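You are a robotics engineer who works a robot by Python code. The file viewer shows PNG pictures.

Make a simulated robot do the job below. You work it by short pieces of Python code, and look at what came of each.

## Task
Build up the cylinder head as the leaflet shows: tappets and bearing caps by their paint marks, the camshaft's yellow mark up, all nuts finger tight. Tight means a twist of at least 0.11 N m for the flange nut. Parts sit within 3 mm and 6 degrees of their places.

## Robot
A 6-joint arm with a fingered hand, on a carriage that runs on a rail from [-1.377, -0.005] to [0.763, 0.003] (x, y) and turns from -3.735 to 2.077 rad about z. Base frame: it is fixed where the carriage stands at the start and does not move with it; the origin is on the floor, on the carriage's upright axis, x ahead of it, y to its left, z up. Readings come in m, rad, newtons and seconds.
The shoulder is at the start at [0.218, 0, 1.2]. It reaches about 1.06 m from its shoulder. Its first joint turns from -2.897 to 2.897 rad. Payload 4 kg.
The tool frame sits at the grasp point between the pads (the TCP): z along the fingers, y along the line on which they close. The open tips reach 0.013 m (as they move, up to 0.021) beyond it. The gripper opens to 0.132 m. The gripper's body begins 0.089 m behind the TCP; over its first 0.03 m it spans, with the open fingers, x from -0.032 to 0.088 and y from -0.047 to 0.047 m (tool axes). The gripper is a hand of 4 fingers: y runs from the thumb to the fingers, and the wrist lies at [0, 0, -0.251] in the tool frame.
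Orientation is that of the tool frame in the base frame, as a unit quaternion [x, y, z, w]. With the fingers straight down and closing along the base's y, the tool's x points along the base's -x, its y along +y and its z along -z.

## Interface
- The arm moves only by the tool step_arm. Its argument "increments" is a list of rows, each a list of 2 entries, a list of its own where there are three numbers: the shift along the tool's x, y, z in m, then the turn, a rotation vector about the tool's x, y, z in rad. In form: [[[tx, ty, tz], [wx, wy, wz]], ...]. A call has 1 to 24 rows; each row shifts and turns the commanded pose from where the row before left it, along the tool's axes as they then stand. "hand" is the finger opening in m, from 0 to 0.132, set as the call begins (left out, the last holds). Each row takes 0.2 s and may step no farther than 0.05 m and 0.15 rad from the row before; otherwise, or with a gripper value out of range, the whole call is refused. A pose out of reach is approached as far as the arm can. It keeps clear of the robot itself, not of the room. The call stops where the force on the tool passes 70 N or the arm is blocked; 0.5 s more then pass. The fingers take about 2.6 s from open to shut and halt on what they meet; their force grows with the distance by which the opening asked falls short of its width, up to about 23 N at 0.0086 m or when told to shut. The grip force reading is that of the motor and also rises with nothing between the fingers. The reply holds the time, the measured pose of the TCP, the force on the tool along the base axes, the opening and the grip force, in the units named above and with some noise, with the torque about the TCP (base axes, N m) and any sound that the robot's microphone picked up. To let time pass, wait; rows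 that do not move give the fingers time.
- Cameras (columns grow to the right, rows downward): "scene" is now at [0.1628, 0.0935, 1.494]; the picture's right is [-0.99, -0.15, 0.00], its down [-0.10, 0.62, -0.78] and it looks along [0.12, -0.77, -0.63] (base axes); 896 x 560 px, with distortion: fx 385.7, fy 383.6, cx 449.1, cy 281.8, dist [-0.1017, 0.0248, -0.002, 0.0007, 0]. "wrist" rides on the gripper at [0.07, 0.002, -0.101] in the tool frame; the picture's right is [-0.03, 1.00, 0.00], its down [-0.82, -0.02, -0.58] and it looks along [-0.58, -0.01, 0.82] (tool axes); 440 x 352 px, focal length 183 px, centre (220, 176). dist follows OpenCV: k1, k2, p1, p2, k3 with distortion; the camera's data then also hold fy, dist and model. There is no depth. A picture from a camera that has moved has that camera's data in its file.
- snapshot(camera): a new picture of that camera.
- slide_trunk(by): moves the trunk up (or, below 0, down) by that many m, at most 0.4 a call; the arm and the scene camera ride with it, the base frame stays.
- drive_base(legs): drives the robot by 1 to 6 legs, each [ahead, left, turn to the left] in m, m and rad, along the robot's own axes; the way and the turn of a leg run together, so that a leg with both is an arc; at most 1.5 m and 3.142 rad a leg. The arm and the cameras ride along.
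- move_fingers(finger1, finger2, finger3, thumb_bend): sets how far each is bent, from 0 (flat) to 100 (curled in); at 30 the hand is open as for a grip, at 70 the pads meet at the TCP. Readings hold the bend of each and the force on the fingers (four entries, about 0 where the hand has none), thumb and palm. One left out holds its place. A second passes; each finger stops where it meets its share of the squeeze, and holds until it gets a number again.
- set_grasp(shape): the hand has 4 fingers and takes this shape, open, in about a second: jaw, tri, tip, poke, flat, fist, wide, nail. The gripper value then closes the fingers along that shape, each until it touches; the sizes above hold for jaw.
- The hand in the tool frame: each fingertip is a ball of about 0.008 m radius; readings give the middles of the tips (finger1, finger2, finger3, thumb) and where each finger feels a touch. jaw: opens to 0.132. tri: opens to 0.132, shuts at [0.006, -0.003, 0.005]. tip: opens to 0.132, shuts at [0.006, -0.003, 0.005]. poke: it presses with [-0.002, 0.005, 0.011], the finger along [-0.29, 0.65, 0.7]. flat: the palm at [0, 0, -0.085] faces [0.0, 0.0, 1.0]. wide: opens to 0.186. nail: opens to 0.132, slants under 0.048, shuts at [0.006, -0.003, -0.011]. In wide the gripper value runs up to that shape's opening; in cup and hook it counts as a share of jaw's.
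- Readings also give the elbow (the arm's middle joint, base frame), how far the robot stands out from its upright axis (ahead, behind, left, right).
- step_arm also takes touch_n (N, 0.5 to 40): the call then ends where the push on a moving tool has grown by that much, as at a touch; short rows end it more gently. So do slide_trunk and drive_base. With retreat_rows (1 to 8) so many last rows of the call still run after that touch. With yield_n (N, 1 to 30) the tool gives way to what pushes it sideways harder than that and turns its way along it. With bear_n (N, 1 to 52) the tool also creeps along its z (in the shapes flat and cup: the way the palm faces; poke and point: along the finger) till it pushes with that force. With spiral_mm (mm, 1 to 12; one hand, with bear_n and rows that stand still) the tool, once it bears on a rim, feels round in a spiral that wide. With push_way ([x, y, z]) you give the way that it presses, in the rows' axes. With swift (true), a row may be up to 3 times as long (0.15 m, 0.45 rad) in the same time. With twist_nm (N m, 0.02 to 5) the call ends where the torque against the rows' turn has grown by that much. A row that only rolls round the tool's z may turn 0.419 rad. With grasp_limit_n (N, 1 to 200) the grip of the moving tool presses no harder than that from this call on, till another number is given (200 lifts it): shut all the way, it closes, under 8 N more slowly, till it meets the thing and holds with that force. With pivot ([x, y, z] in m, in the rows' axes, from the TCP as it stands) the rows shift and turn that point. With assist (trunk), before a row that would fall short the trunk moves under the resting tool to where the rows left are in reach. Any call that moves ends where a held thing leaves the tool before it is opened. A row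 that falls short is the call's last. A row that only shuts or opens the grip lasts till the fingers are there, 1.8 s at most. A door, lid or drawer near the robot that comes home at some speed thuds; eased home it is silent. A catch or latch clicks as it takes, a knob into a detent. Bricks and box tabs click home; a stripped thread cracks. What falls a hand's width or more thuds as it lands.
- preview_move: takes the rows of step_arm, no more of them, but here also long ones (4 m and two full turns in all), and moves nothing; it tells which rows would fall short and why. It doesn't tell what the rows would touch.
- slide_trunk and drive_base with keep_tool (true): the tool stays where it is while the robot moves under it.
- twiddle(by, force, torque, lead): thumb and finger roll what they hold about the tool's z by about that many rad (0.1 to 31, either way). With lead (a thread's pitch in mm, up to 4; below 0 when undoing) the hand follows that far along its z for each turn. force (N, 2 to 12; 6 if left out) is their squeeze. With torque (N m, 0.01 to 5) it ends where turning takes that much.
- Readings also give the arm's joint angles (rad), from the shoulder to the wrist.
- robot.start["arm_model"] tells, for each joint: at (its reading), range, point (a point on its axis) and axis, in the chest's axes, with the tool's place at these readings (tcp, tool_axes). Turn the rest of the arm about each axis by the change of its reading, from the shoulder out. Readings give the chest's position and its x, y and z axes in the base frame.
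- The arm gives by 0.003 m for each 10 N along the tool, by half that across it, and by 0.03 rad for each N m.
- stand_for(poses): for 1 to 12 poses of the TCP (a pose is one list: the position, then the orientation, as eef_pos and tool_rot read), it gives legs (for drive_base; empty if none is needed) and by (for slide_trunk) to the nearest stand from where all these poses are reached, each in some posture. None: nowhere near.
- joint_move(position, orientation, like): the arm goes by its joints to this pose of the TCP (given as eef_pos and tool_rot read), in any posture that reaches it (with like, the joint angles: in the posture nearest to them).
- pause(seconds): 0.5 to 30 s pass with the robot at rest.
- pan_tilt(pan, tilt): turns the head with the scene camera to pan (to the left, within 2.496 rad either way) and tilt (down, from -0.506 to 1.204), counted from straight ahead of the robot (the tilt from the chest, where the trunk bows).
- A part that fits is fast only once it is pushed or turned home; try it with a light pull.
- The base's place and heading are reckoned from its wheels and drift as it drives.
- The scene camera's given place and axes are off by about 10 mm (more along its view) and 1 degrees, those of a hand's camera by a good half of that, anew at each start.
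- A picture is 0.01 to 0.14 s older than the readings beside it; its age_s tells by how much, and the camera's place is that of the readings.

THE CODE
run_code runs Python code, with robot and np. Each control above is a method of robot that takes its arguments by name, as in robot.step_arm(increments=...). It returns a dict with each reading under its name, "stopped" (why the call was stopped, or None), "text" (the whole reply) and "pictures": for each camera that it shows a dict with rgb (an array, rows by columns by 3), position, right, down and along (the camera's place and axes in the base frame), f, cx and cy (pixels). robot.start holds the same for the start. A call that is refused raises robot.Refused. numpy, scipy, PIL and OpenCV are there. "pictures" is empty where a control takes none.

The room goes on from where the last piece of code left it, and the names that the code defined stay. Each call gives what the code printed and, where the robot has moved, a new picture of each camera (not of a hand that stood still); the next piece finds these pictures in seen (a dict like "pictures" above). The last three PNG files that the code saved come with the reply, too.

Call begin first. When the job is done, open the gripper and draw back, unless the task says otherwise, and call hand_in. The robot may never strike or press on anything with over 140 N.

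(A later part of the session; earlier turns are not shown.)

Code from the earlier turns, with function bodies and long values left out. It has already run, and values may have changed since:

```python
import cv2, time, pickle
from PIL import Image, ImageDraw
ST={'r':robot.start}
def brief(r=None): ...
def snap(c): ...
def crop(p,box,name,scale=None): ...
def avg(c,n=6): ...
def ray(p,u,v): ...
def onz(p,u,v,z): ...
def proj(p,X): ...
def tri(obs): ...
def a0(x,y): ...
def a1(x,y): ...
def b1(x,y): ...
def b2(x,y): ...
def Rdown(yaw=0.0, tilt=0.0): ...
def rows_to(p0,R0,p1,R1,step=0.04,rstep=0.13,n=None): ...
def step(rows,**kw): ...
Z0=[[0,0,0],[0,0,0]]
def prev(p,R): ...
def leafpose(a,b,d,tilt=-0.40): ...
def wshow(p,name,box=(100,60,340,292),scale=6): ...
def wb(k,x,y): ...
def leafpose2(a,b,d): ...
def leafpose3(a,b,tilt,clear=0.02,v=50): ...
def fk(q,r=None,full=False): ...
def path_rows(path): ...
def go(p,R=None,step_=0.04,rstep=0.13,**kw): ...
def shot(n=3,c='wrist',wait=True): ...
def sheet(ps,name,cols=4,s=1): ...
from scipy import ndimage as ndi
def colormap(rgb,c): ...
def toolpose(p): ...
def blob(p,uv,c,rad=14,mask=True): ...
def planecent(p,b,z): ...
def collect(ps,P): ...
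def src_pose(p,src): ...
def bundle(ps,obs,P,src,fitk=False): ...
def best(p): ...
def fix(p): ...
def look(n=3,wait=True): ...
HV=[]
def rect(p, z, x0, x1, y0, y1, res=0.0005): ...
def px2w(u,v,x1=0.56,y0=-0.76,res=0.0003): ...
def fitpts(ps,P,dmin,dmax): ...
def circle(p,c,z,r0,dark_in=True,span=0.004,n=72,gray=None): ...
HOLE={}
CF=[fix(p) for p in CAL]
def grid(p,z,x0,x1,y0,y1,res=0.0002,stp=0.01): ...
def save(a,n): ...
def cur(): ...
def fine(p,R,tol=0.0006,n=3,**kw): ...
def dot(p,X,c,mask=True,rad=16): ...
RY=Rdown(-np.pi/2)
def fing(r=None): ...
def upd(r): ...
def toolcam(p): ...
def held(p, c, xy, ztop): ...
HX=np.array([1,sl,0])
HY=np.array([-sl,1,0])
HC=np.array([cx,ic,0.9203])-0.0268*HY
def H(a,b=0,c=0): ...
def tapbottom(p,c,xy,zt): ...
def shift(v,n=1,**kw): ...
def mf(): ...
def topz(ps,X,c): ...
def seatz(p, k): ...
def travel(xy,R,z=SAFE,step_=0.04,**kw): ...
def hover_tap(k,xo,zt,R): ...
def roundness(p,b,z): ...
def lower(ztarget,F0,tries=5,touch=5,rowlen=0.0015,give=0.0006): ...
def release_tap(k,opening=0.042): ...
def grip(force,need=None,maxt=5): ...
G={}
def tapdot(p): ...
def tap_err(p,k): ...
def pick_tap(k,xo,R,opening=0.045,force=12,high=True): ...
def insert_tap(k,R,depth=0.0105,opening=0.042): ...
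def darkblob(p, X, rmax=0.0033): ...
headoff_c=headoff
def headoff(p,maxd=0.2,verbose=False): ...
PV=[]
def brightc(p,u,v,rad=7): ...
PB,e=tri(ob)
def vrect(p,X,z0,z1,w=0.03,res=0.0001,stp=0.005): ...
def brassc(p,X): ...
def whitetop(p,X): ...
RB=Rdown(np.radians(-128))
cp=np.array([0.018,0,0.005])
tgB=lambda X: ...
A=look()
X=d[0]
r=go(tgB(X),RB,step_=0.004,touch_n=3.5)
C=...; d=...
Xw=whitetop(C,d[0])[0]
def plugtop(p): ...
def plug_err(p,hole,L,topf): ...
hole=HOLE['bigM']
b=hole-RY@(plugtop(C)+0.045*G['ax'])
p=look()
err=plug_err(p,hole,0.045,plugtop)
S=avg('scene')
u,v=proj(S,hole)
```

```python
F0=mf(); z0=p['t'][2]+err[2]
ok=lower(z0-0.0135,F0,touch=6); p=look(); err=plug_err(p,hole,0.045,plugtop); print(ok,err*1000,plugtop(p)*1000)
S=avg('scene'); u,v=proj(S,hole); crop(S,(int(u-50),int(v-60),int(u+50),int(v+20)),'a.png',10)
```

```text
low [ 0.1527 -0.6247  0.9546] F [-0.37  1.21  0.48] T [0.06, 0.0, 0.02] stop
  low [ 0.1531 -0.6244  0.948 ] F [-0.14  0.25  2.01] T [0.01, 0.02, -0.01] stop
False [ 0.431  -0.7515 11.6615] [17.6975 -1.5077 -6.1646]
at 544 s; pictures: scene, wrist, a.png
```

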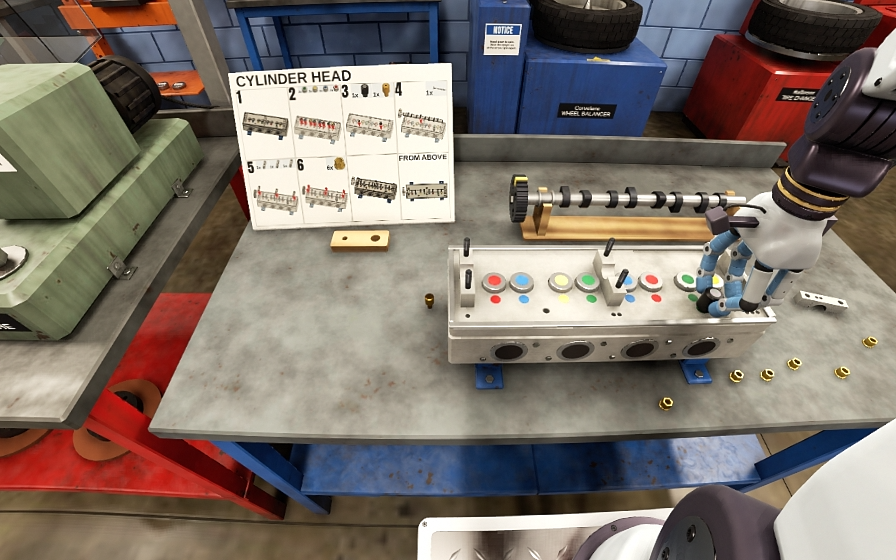

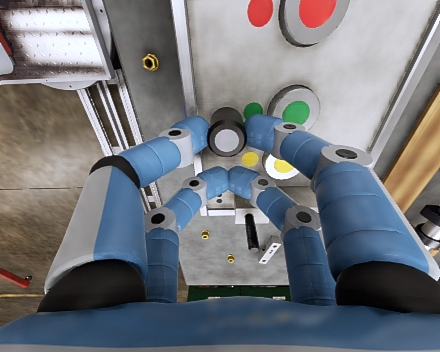

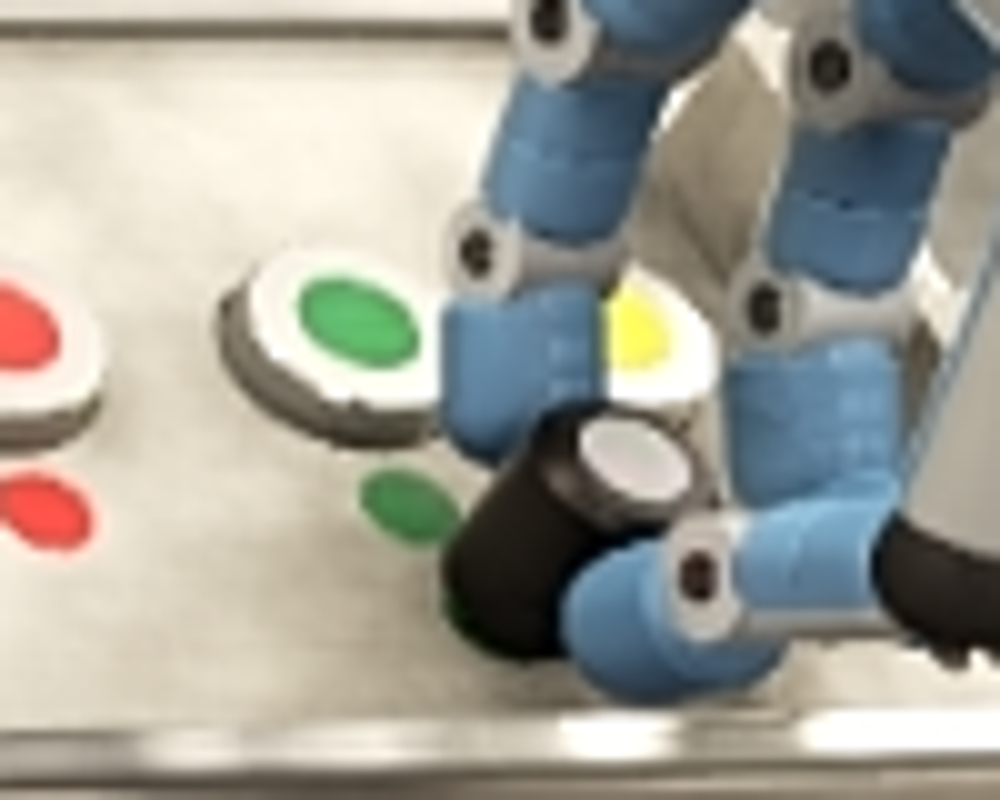

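```python
for i in range(7):
    shift([0,0,-0.0012]); f=mf()-F0; p=look(wait=False); err=plug_err(p,hole,0.045,plugtop); print(f,err*1000,plugtop(p)*1000,ST['r']['finger forces'])
    if f[2]>16: break
S=avg('scene'); u,v=proj(S,hole); crop(S,(int(u-50),int(v-60),int(u+50),int(v+20)),'a.png',10)
```

```text
[-0.13  0.44  3.12] [ 0.4413 -0.809  11.7282] [17.6625 -1.5017 -6.1647] [18.5, 0.0, 0.0, 0.0, 18.7, 0.0]
[-0.08  0.41  5.83] [ 0.4244 -0.7698 11.865 ] [17.5911 -1.5075 -6.165 ] [18.8, 0.0, 0.0, 0.0, 19.3, 0.1]
[-0.25  0.92  8.09] [ 0.0844 -0.6593 12.4999] [17.5882 -1.4594 -6.1649] [19.1, 0.0, 0.1, 0.1, 19.9, 0.0]
[-0.39  1.02 10.07] [-0.0135 -0.5784 12.8254] [17.506  -1.3767 -6.1652] [19.7, 0.1, 0.1, 0.0, 20.5, 0.0]
[-0.01  1.15 11.14] [ 0.112  -0.4824 13.1371] [17.4359 -1.3429 -6.1654] [19.7, 0.0, 0.0, 0.0, 20.8, 0.0]
[-0.13  1.39 12.75] [ 0.8087 -0.3554 14.8301] [17.3618 -1.3582 -6.1657] [20.3, 0.0, 0.0, 0.1, 21.6, 0.1]
  >> 551.9 heard: snap
[-0.4   1.   10.57] [ 0.8139 -0.7887 17.4326] [17.3699 -1.3912 -6.1657] [20.5, 0.0, 0.0, 0.1, 21.2, 0.1]
at 553 s; pictures: scene, wrist, a.png
```

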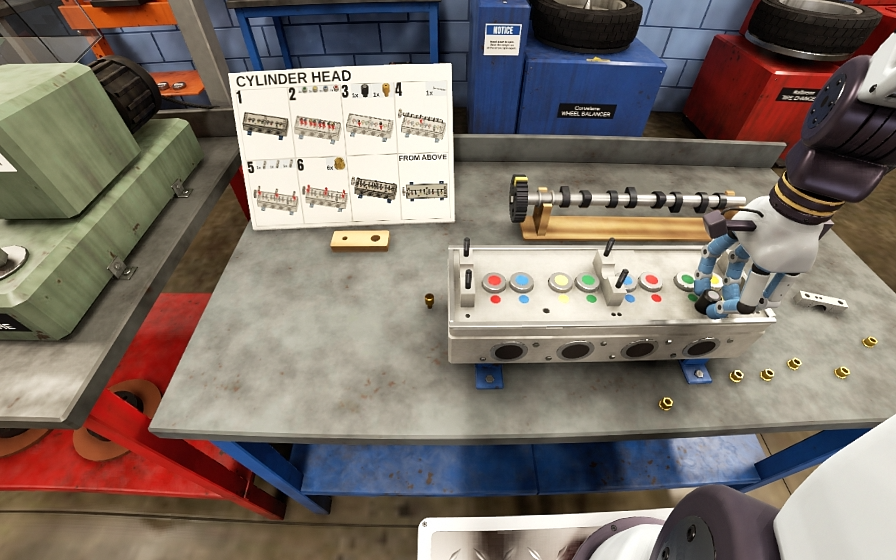

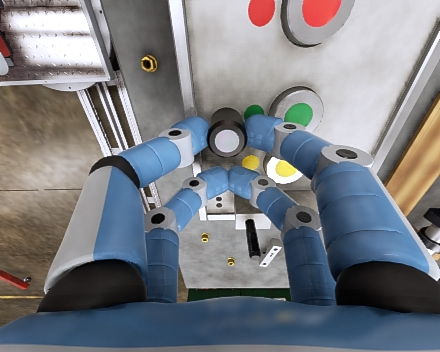

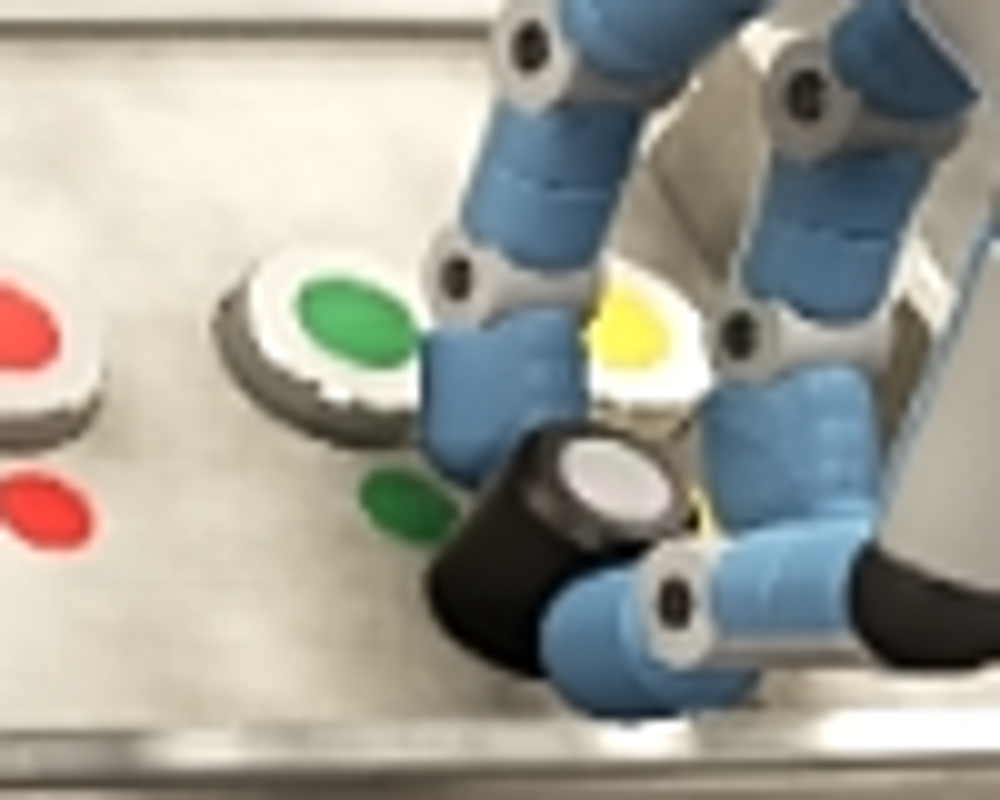

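```python
for i in range(2):
    shift([0,0,-0.001]); f=mf()-F0; p=look(wait=False); err=plug_err(p,hole,0.045,plugtop); print(f,err*1000)
    if f[2]>14: break
for i in range(9):
    shift([0,0,0.0015 if f[2]>4 else 0.0007]); f=mf()-F0; p=look(wait=False); err=plug_err(p,hole,0.045,plugtop); print('up',f,err*1000)
    if f[2]<-2: break
shift([0,0,-0.0008])
step([Z0]*3,hand=0.036); A=look(); shift([0,0,0.07],4); B=look()
def axis_height(p,X,topf):
    e=headoff(p,0.3); X=X+(e if e is not None else 0); d=topf(p)
    o=p['position']; v=d-o; s=(X[:2]-o[:2])@v[:2]/(v[:2]@v[:2]); return (o+s*v-X)*1000
print([axis_height(q,hole,lambda p:whitetop(p,hole+[0,0,0.029])[0]) for q in (A,B)])
S=avg('scene'); u,v=proj(S,hole); crop(S,(int(u-50),int(v-60),int(u+50),int(v+20)),'a.png',10)
```

```text
[-0.37  0.95 10.15] [ 0.6619 -0.893  17.7248]
[-0.32  0.73 12.42] [ 0.6323 -0.6331 18.3049]
up [-0.25  0.02  8.99] [ 0.7407 -0.6697 18.2318]
up [-0.24 -0.39  4.33] [ 0.4287 -0.744  17.5773]
up [-0.32 -0.44  1.61] [ 0.348  -0.322  17.3271]
up [-0.06 -0.17  0.82] [ 0.32   -0.3128 17.2261]
up [ 0.21 -0.3  -1.53] [ 0.4701 -0.3623 17.1091]
up [-0.27  0.09 -2.39] [ 0.2613 -0.4007 16.8274]
[array([-0.0166,  0.3859, 29.0327]), array([-0.0238,  0.4634, 28.872 ])]
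at 569 s; pictures: scene, wrist, a.png
```

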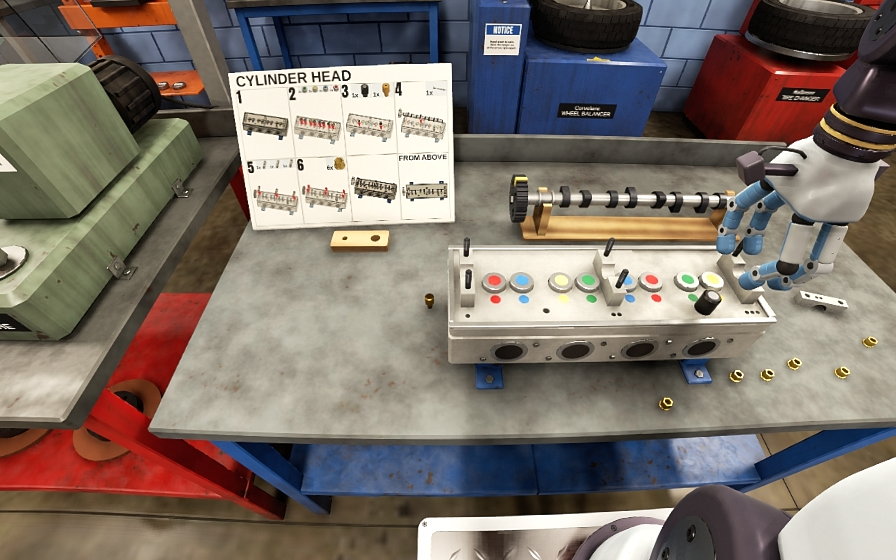

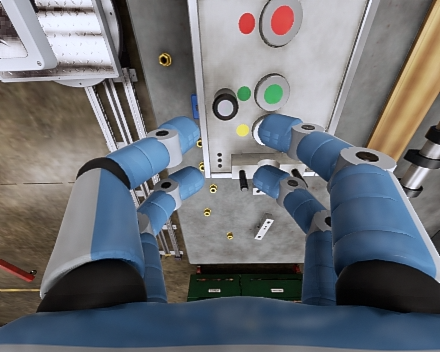

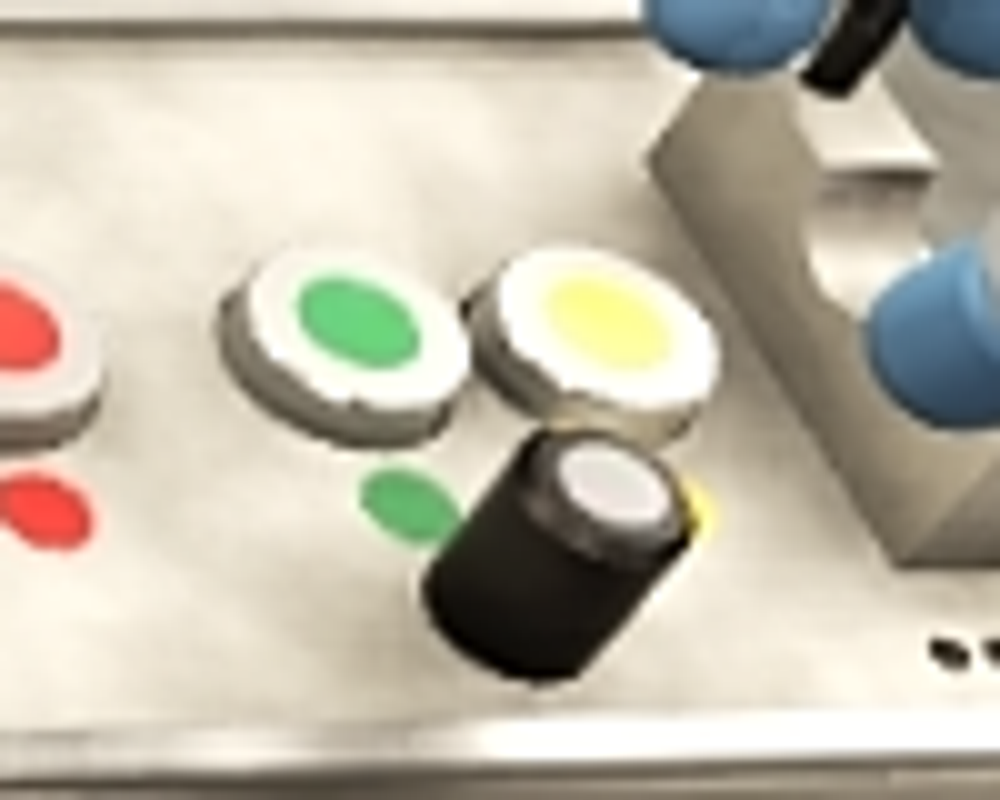

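```python
travel([0.57,-0.72],RY,z=1.03,hand=0.026); upd(robot.pause(seconds=0.5)); SA=avg('scene',3); tA=cur()
go([0.57,-0.72,1.03],Rdown(-np.pi)); upd(robot.pause(seconds=0.5)); SB=avg('scene',3); tB=cur()
go([0.57,-0.72,1.03],RY)
def overlay(S,tR,name,plane):
    t,R=tR; u,v=proj(S,t+R@np.array([0,0,-0.09])); box=(int(u-110),max(0,int(v-110)),int(u+110),int(v+100)); sc=4.5
    im=Image.fromarray(S['rgb']).crop(box); im=im.resize((int(im.width*sc),int(im.height*sc)),Image.BICUBIC); d=ImageDraw.Draw(im)
    for a in np.arange(-0.08,0.101,0.02):
        for z in np.arange(-0.18,0.021,0.02):
            P=np.array([a,0,z]) if plane=='x' else np.array([0,a,z])
            x,y=(proj(S,t+R@P)-box[:2]+0.5)*sc; d.ellipse([x-2,y-2,x+2,y+2],fill=(255,255,0))
            if abs(a+0.08)<1e-6 or abs(z-0.02)<1e-6: d.text((x+3,y),'%.0f,%.0f'%(a*1000,z*1000),fill=(255,0,0))
    im.save(name)
overlay(SA,tA,'a.png','x'); overlay(SB,tB,'b.png','y')
```

```text
at 579 s; pictures: scene, wrist, a.png, b.png
```

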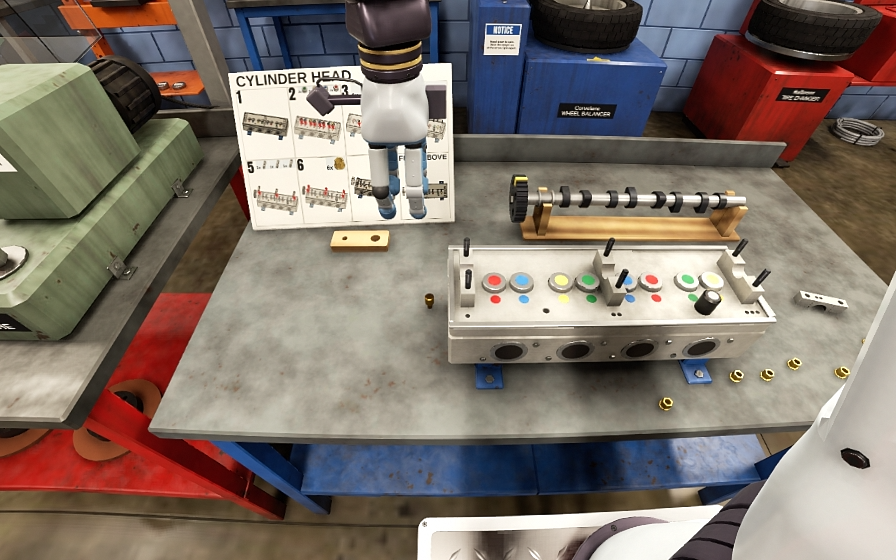

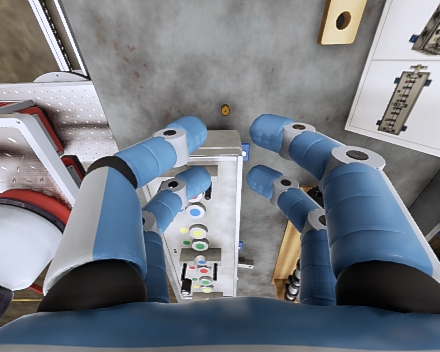

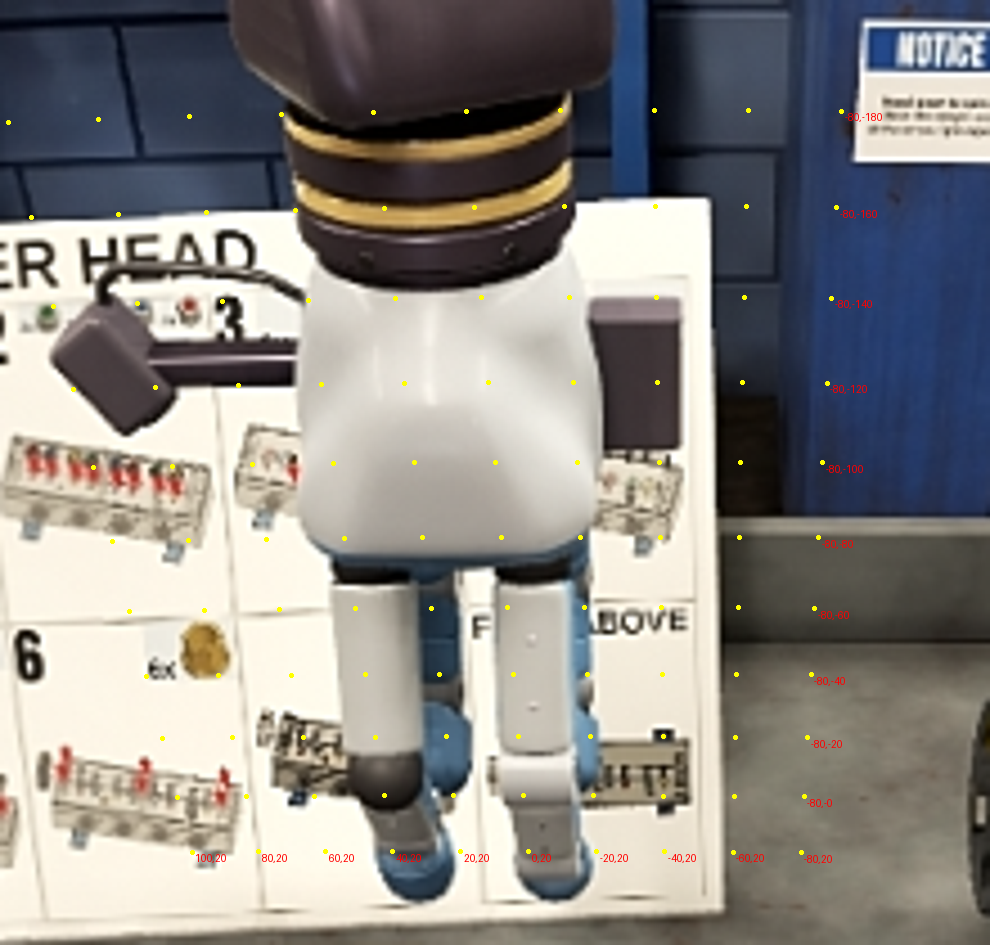

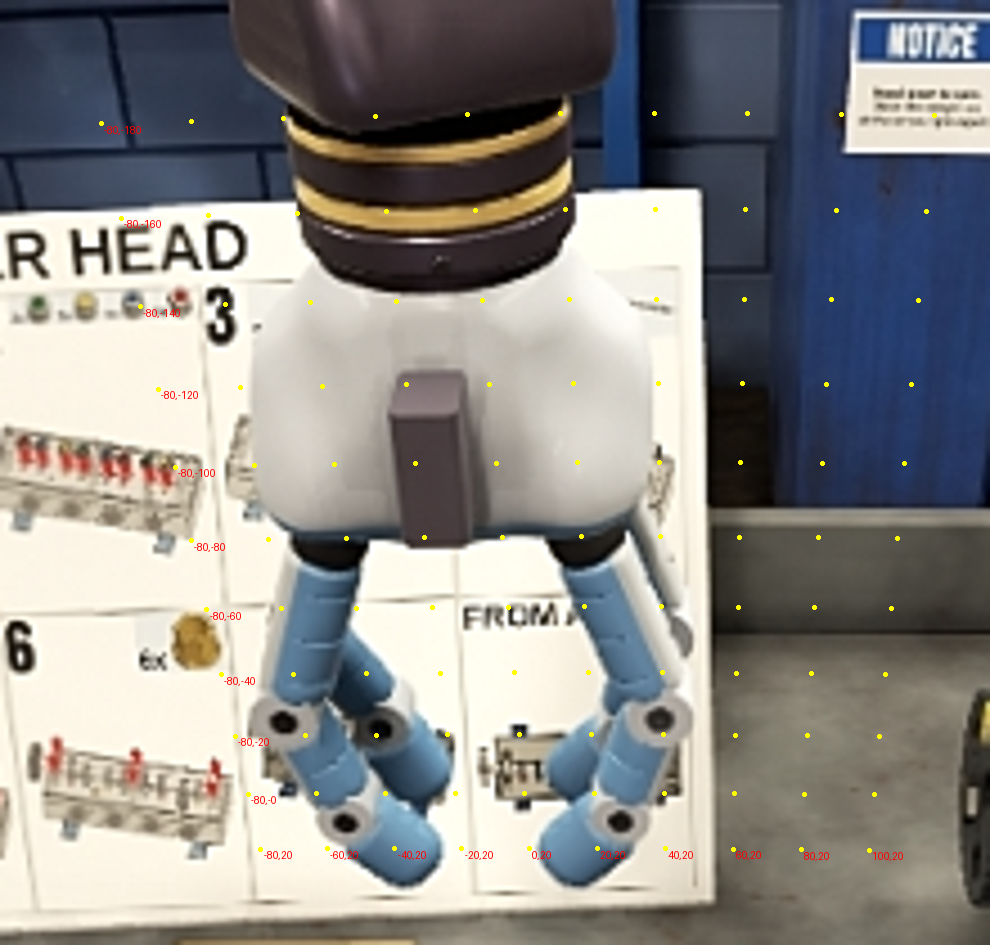

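```python
RR=Rdown(-np.pi/2,-0.03); cpf=np.array([-0.018,0,0.005]); PR=np.array([0.549,-0.7201,0.832])
tgR=lambda X:X+[0,0,-0.0055]-RR@cpf
BV=[]
for dz in (0.07,0.025):
    go(tgR(PR)+[0,0,dz],RR,step_=0.015,touch_n=4); BV.append(look(5))
save(np.vstack([np.hstack([grid(q,z,PR[0]-0.015,PR[0]+0.015,PR[1]-0.015,PR[1]+0.015,0.00008,0.005)[:374,:374] for q in BV+[PV[4],PV[5]]]) for z in (0.832,0.834)]),'a.png')
```

```text
at 588 s; pictures: scene, wrist, a.png
```

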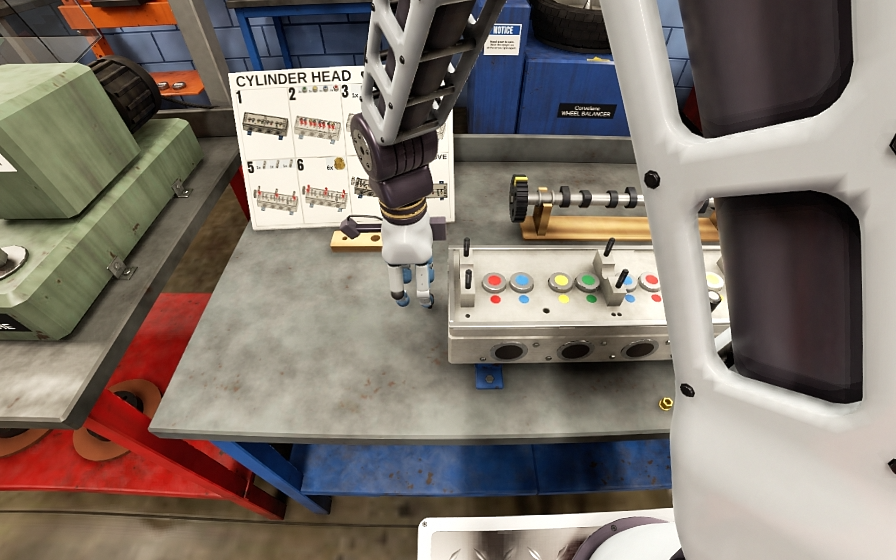

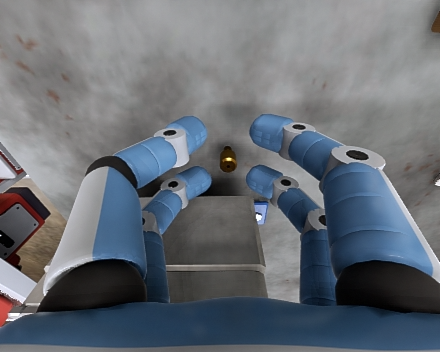

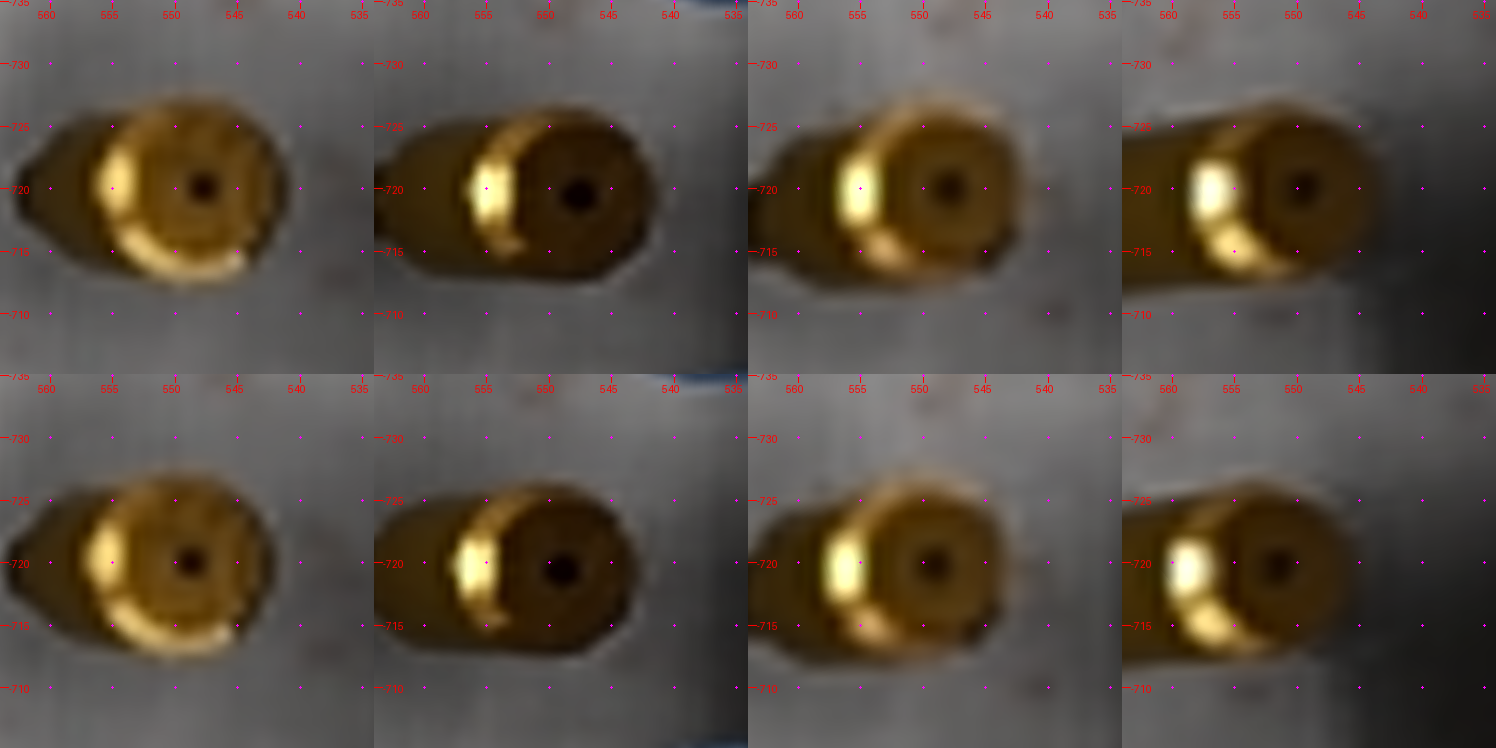

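```python
def pinhole(p,X,rad=0.003):
    im,xs,ys=rect(p,X[2],X[0]-0.008,X[0]+0.008,X[1]-0.008,X[1]+0.008,0.0001); g=np.log(im[...,:2].astype(float).mean(2)+12)
    s=ndi.gaussian_filter(g,7)-ndi.gaussian_filter(g,13); XX,YY=np.meshgrid(xs,ys)
    s=np.where(np.hypot(XX-X[0],YY-X[1])<rad,s,9); i=np.unravel_index(np.argmin(s),s.shape)
    return np.array([XX[i],YY[i],X[2]]),s[i]
X=np.array([0.547,-0.72,0.831]); ob=[]
for q in BV+[PV[4],PV[5],CF[0],CF[8]]:
    d=pinhole(q,X); print(d); ob.append((q,*proj(q,d[0])))
PR,e=tri(ob); print(PR,e); PR[2]=0.8302
d=pinhole(BV[1],PR); X=d[0]
tgR=lambda X:X+[0,0,-0.005]-RR@cpf
r=go(tgR(X),RR,step_=0.004,touch_n=3.5); brief()
for i in range(3):
    p=look(5); d=pinhole(p,X); e=d[0]+[0,0,-0.005]-(p['t']+p['R']@cpf); print(d,p['R'].T@e*1000)
    if np.abs((p['R'].T@e)[:2]).max()<0.0007 or i==2: break
    shift([e[0]*0.7,e[1]*0.7,e[2]*0.5])
crop(p,(170,120,290,230),'a.png',8)
```

```text
(array([ 0.5473, -0.7201,  0.831 ]), np.float64(-0.345020684181951))
(array([ 0.5469, -0.7195,  0.831 ]), np.float64(-0.4070398086373146))
(array([ 0.5473, -0.7201,  0.831 ]), np.float64(-0.24194302300975945))
(array([ 0.5484, -0.7202,  0.831 ]), np.float64(-0.2150501812225447))
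(array([ 0.5465, -0.7206,  0.831 ]), np.float64(-0.21105496426295467))
(array([ 0.5472, -0.7204,  0.831 ]), np.float64(-0.3631864639688862))
[ 0.547  -0.7202  0.8306] [0.0002, 0.0008, 0.0001, 0.0007, 0.0007, 0.0004]
t 589.7 pos [0.5642, -0.7201, 0.8306] z [-0.034  0.    -0.999] y [-0.004 -1.     0.   ] F [-0.3, 0.3, -0.5] T [-0.02, 0.02, -0.03] w 0.0263 gf 0.2 stop None
(array([ 0.5462, -0.7203,  0.8302]), np.float64(-0.48146549381854564)) [-0.1235  0.3641  0.8003]
at 590 s; pictures: scene, wrist, a.png
```

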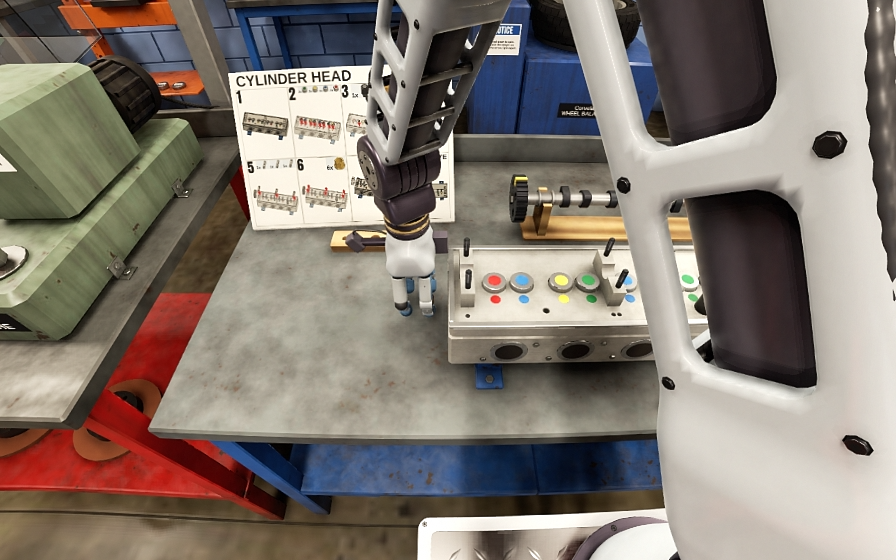

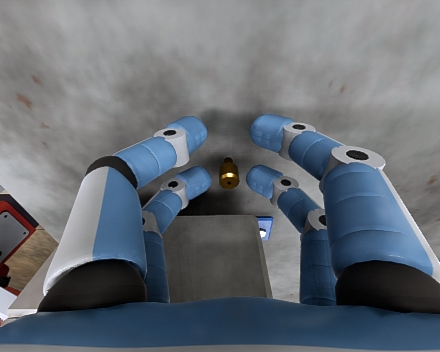

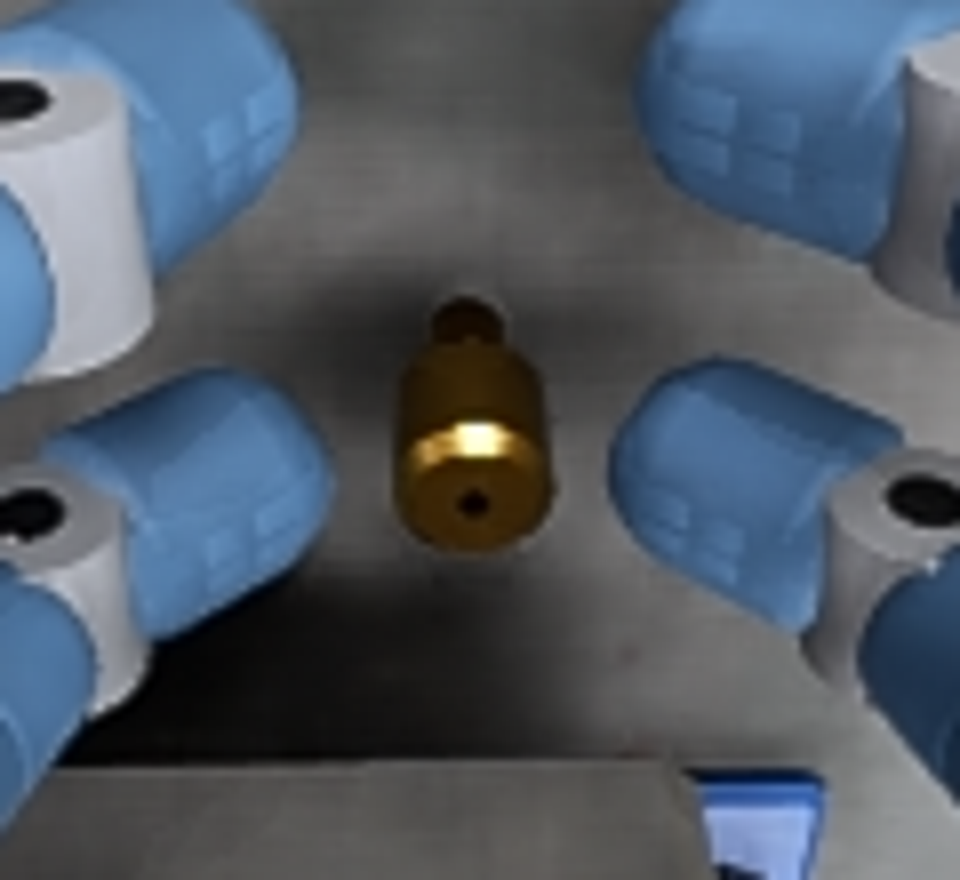

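```python
shift([0,0,-0.0008]); p=look(5); d=pinhole(p,X); e=d[0]+[0,0,-0.005]-(p['t']+p['R']@cpf); print(d,p['R'].T@e*1000)
if np.abs(e).max()<0.0012:
    grip(6,maxt=7); C0=look(5); fing(); grip(14); C=look(5); fing(); print(pinhole(C,d[0]))
    shift([0,0,0.012],3); D=look(5); q=dict(C); q['rgb']=D['rgb']; print(pinhole(q,d[0])); fing()
    save(np.hstack([cv2.resize(q['rgb'][130:220,200:260],None,fx=7,fy=7,interpolation=cv2.INTER_CUBIC) for q in (p,C0,C,D)]),'a.png')
```

```text
(array([ 0.5463, -0.7199,  0.8302]), np.float64(-0.44512042867170676)) [ 0.0832  0.3338 -0.5806]
 tips [[0.0189, 0.0056, 0.0042], [-0.0187, 0.0123, 0.0041], [-0.019, -0.0142, 0.0058], [0.0184, -0.0064, 0.004]] ff [0.0, 5.0, 5.1, 0.0, 0.1, 0.1] bend [71.0, 68.0, 67.0, 71.0]
  > mean force: [0.14, 0.26, -0.12]
  > touch: [-, [-0.0189, 0.0064, 0.0051], [-0.0177, -0.0077, 0.0056], -]
 tips [[0.0189, 0.0056, 0.0042], [-0.0175, 0.0121, 0.0039], [-0.0184, -0.0131, 0.0037], [0.0185, -0.0052, 0.0039]] ff [0.1, 12.4, 12.4, 0.0, 0.1, 0.0] bend [71.0, 68.0, 67.0, 71.0]
  > mean force: [-0.45, -0.06, -0.82]
  > touch: [-, [-0.0196, 0.0076, 0.0043], [-0.0181, -0.0081, 0.0039], -]
(array([ 0.5454, -0.7188,  0.8302]), np.float64(-0.4229354688516307))
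(array([ 0.5454, -0.7188,  0.8302]), np.float64(-0.45376550827866824))
 tips [[0.0189, 0.0056, 0.0042], [-0.0175, 0.0121, 0.0039], [-0.0184, -0.0131, 0.0037], [0.0185, -0.0052, 0.0039]] ff [0.0, 12.4, 12.4, 0.0, 0.0, 0.0] bend [71.0, 68.0, 67.0, 71.0]
  > mean force: [-0.23, 0.16, -0.37]
  > touch: [-, [-0.0184, 0.008, 0.0037], [-0.0185, -0.0081, 0.0036], -]
at 597 s; pictures: scene, wrist, a.png
```

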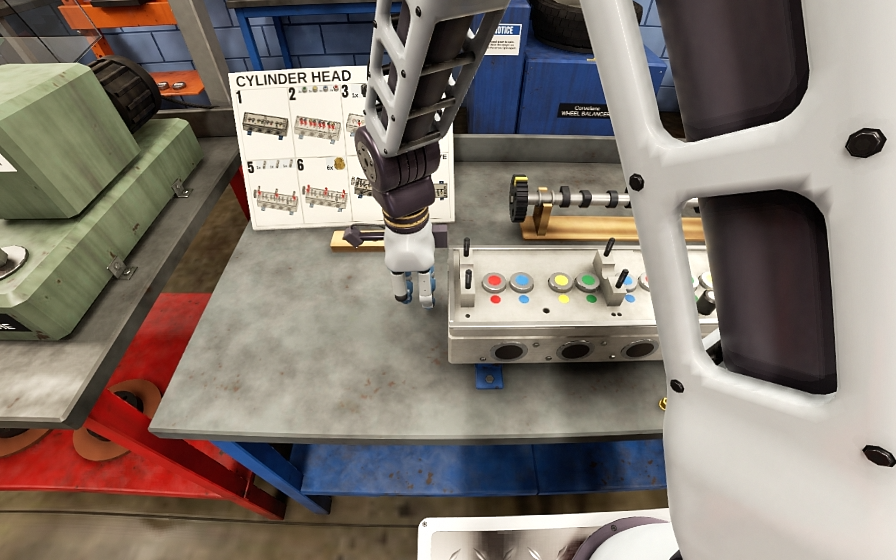

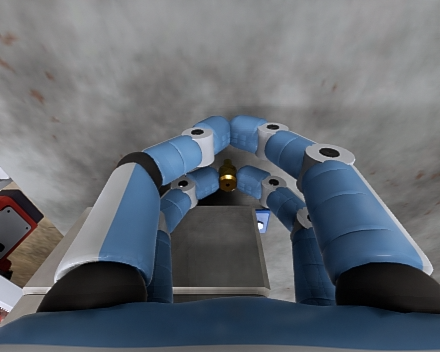

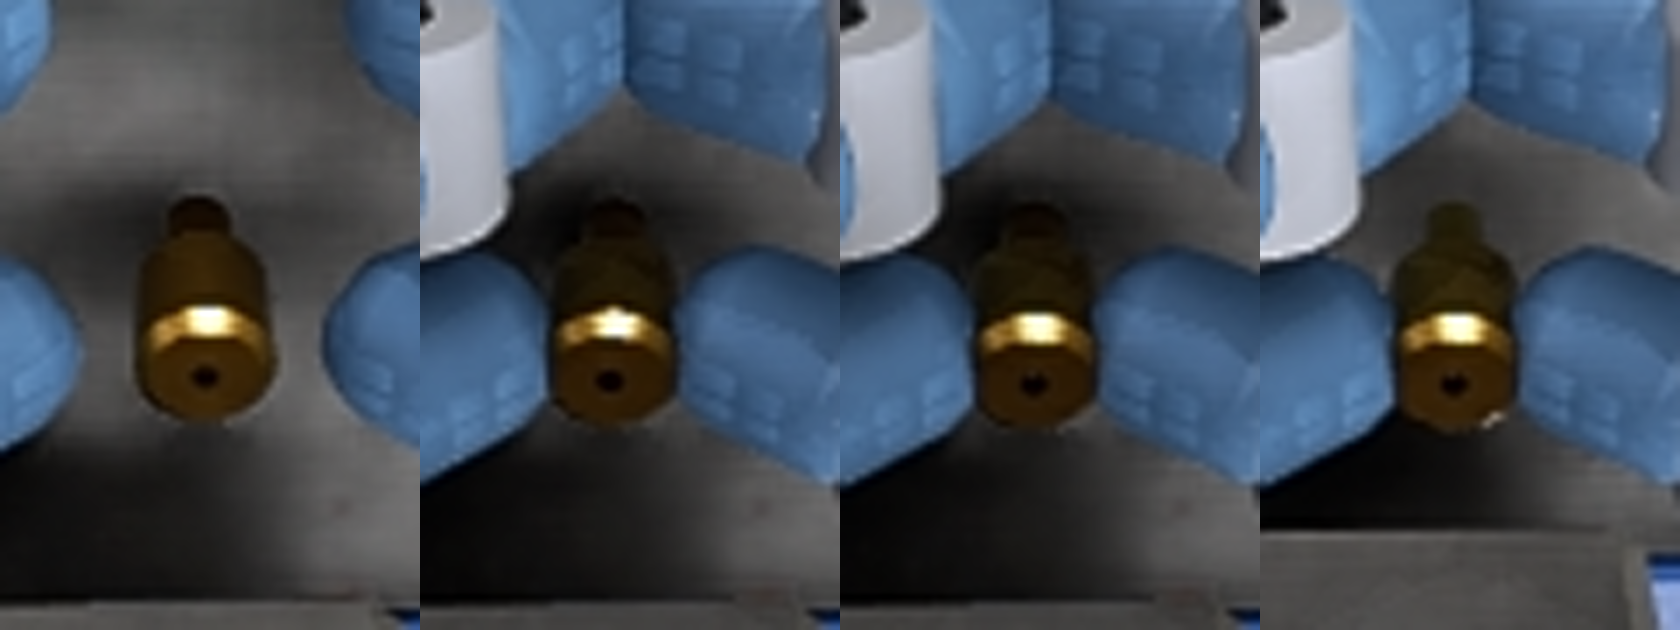

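```python
G.update(C=C,ax=C['R'].T@np.array([0,0,-1.]))
top0=p['R'].T@(d[0]-p['t']); tipR=top0+0.0302*G['ax']+np.array([0,-0.00085,-0.001]); print(top0,tipR)
Rh=Rdown(0,-0.03); hole=HOLE['smallM']; b=hole-Rh@tipR
travel(b,Rh,z=1.03,step_=0.03)
def tip_err(p,hole,tip):
    e=headoff(p,verbose=False)
    if e is None: e=np.zeros(3); print('no mark seen')
    return hole+e-(p['t']+p['R']@tip)
go(b+[0,0,0.014],Rh,step_=0.012,touch_n=4); p=look(); err=tip_err(p,hole,tipR); print(err*1000); headoff(p,verbose=True)
shift([err[0],err[1],err[2]+0.005],2); p=look(); err=tip_err(p,hole,tipR); print(err*1000); headoff(p,verbose=True); print(circle(p,hole,0.9203,0.0043,span=0.002))
S=avg('scene'); u,v=proj(S,hole); crop(S,(int(u-50),int(v-60),int(u+50),int(v+20)),'a.png',10); crop(p,(140,100,320,230),'b.png',7)
```

```text
[-0.0181  0.0003 -0.0006] [-0.0171 -0.0005  0.0286]
[ -0.2675  -0.1409 -14.2626]
   mark b2 [1.5557 3.1135 0.    ] 8.9 0.572
   mark y3 [-1.9686  2.1835  0.    ] 6.0 0.31
[-0.3196 -0.4021 -5.5555]
   mark b2 [ -2.9656 -17.2327  -0.    ] 35.3 0.394
(array([ 0.3875, -0.6226,  0.0051]), np.float64(0.5293325078304171))
at 607 s; pictures: scene, wrist, a.png, b.png
```

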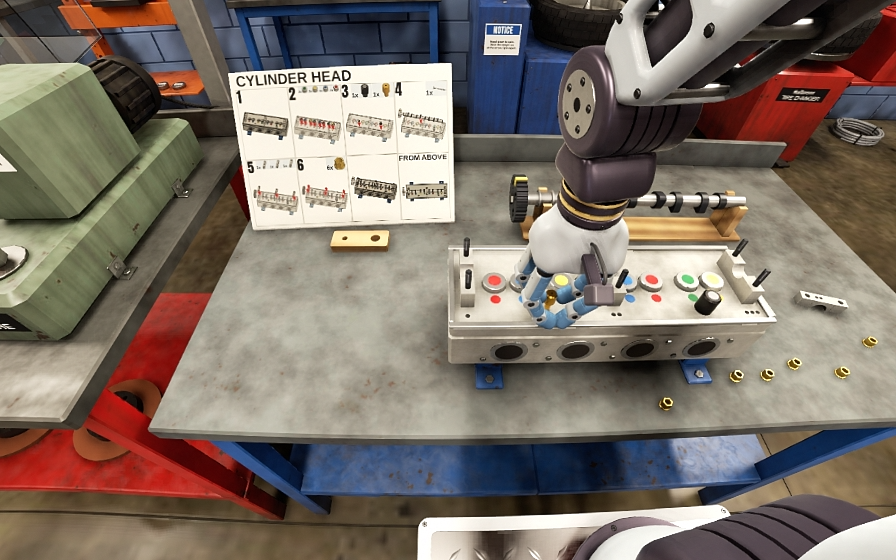

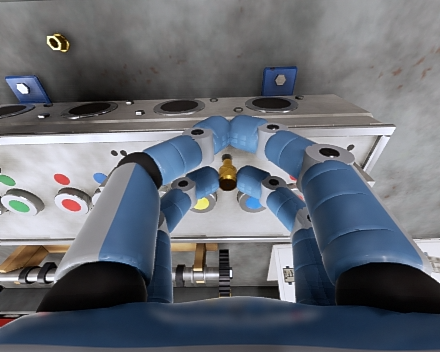

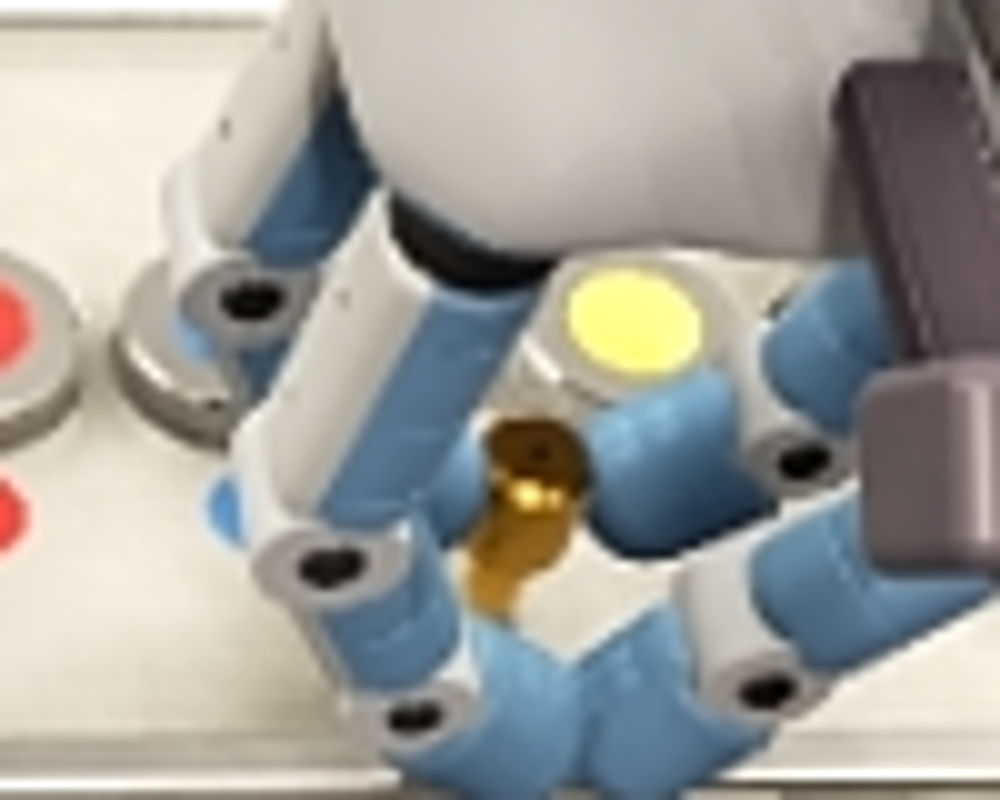

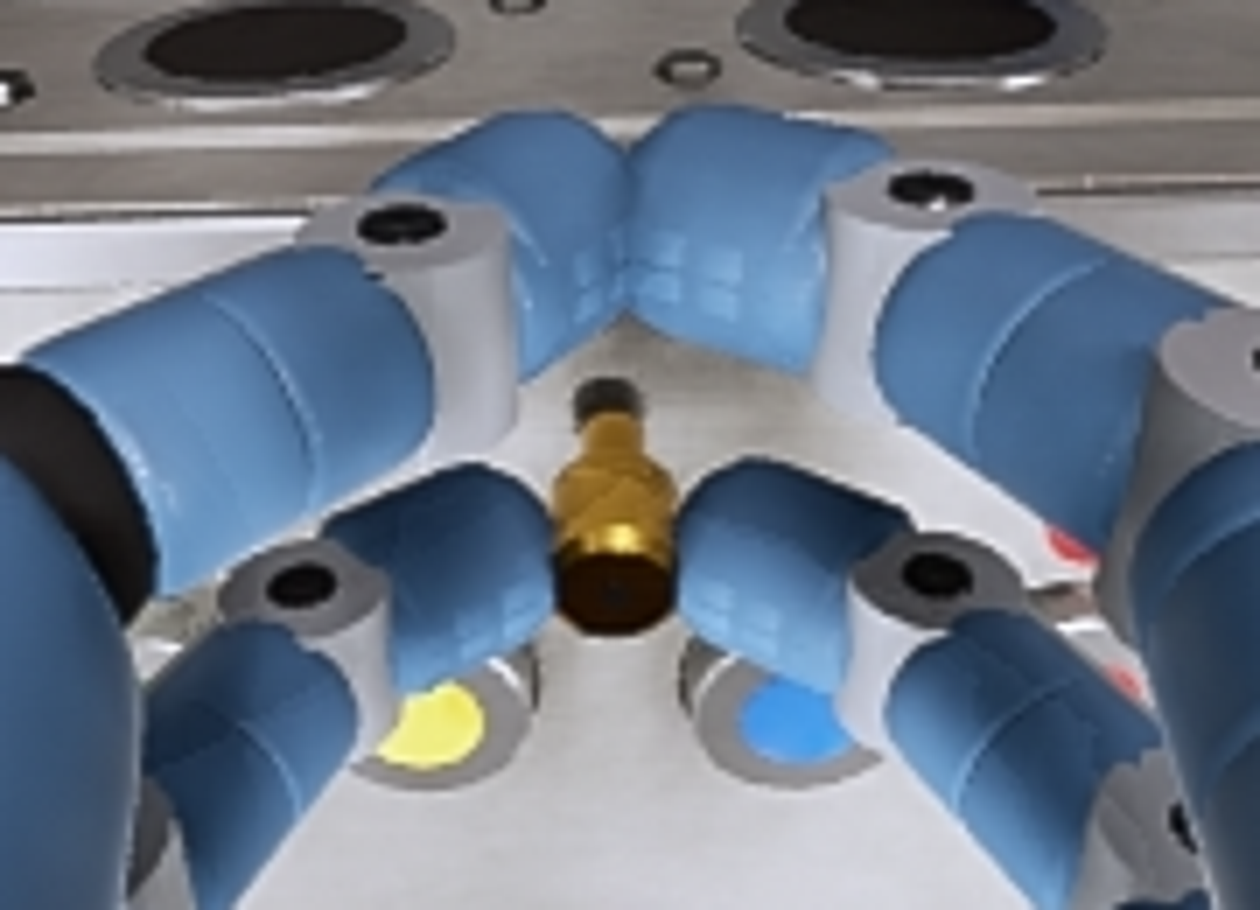

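```python
def ring(c,r,ax=(0,0,1),n=40):
    ax=np.array(ax,float); a=np.cross(ax,[1,0.01,0.02]); a/=np.linalg.norm(a); b=np.cross(ax,a)
    return [np.array(c)+r*(np.cos(t)*a+np.sin(t)*b) for t in np.linspace(0,2*np.pi,n)]
def draw(p,box,curves,sc=16):
    im=Image.fromarray(p['rgb']).crop(box); im=im.resize((int(im.width*sc),int(im.height*sc)),Image.BICUBIC); d=ImageDraw.Draw(im)
    for pts,col in curves:
        d.line([tuple((proj(p,P)-box[:2]+0.5)*sc) for P in pts],fill=col,width=1)
    return np.array(im)
def showtip(p,hole,tip,rh,rt,box):
    T=p['t']+p['R']@tip
    return draw(p,box,[(ring(hole,rh),(255,0,0)),(ring(T,rt),(0,255,0)),(ring(T+[0,0,0.0302],0.0055),(0,255,255))],20)
save(showtip(p,hole,tipR,0.0042,0.00375,(208,148,248,196)),'a.png')
```

```text
at 607 s; pictures: a.png
```

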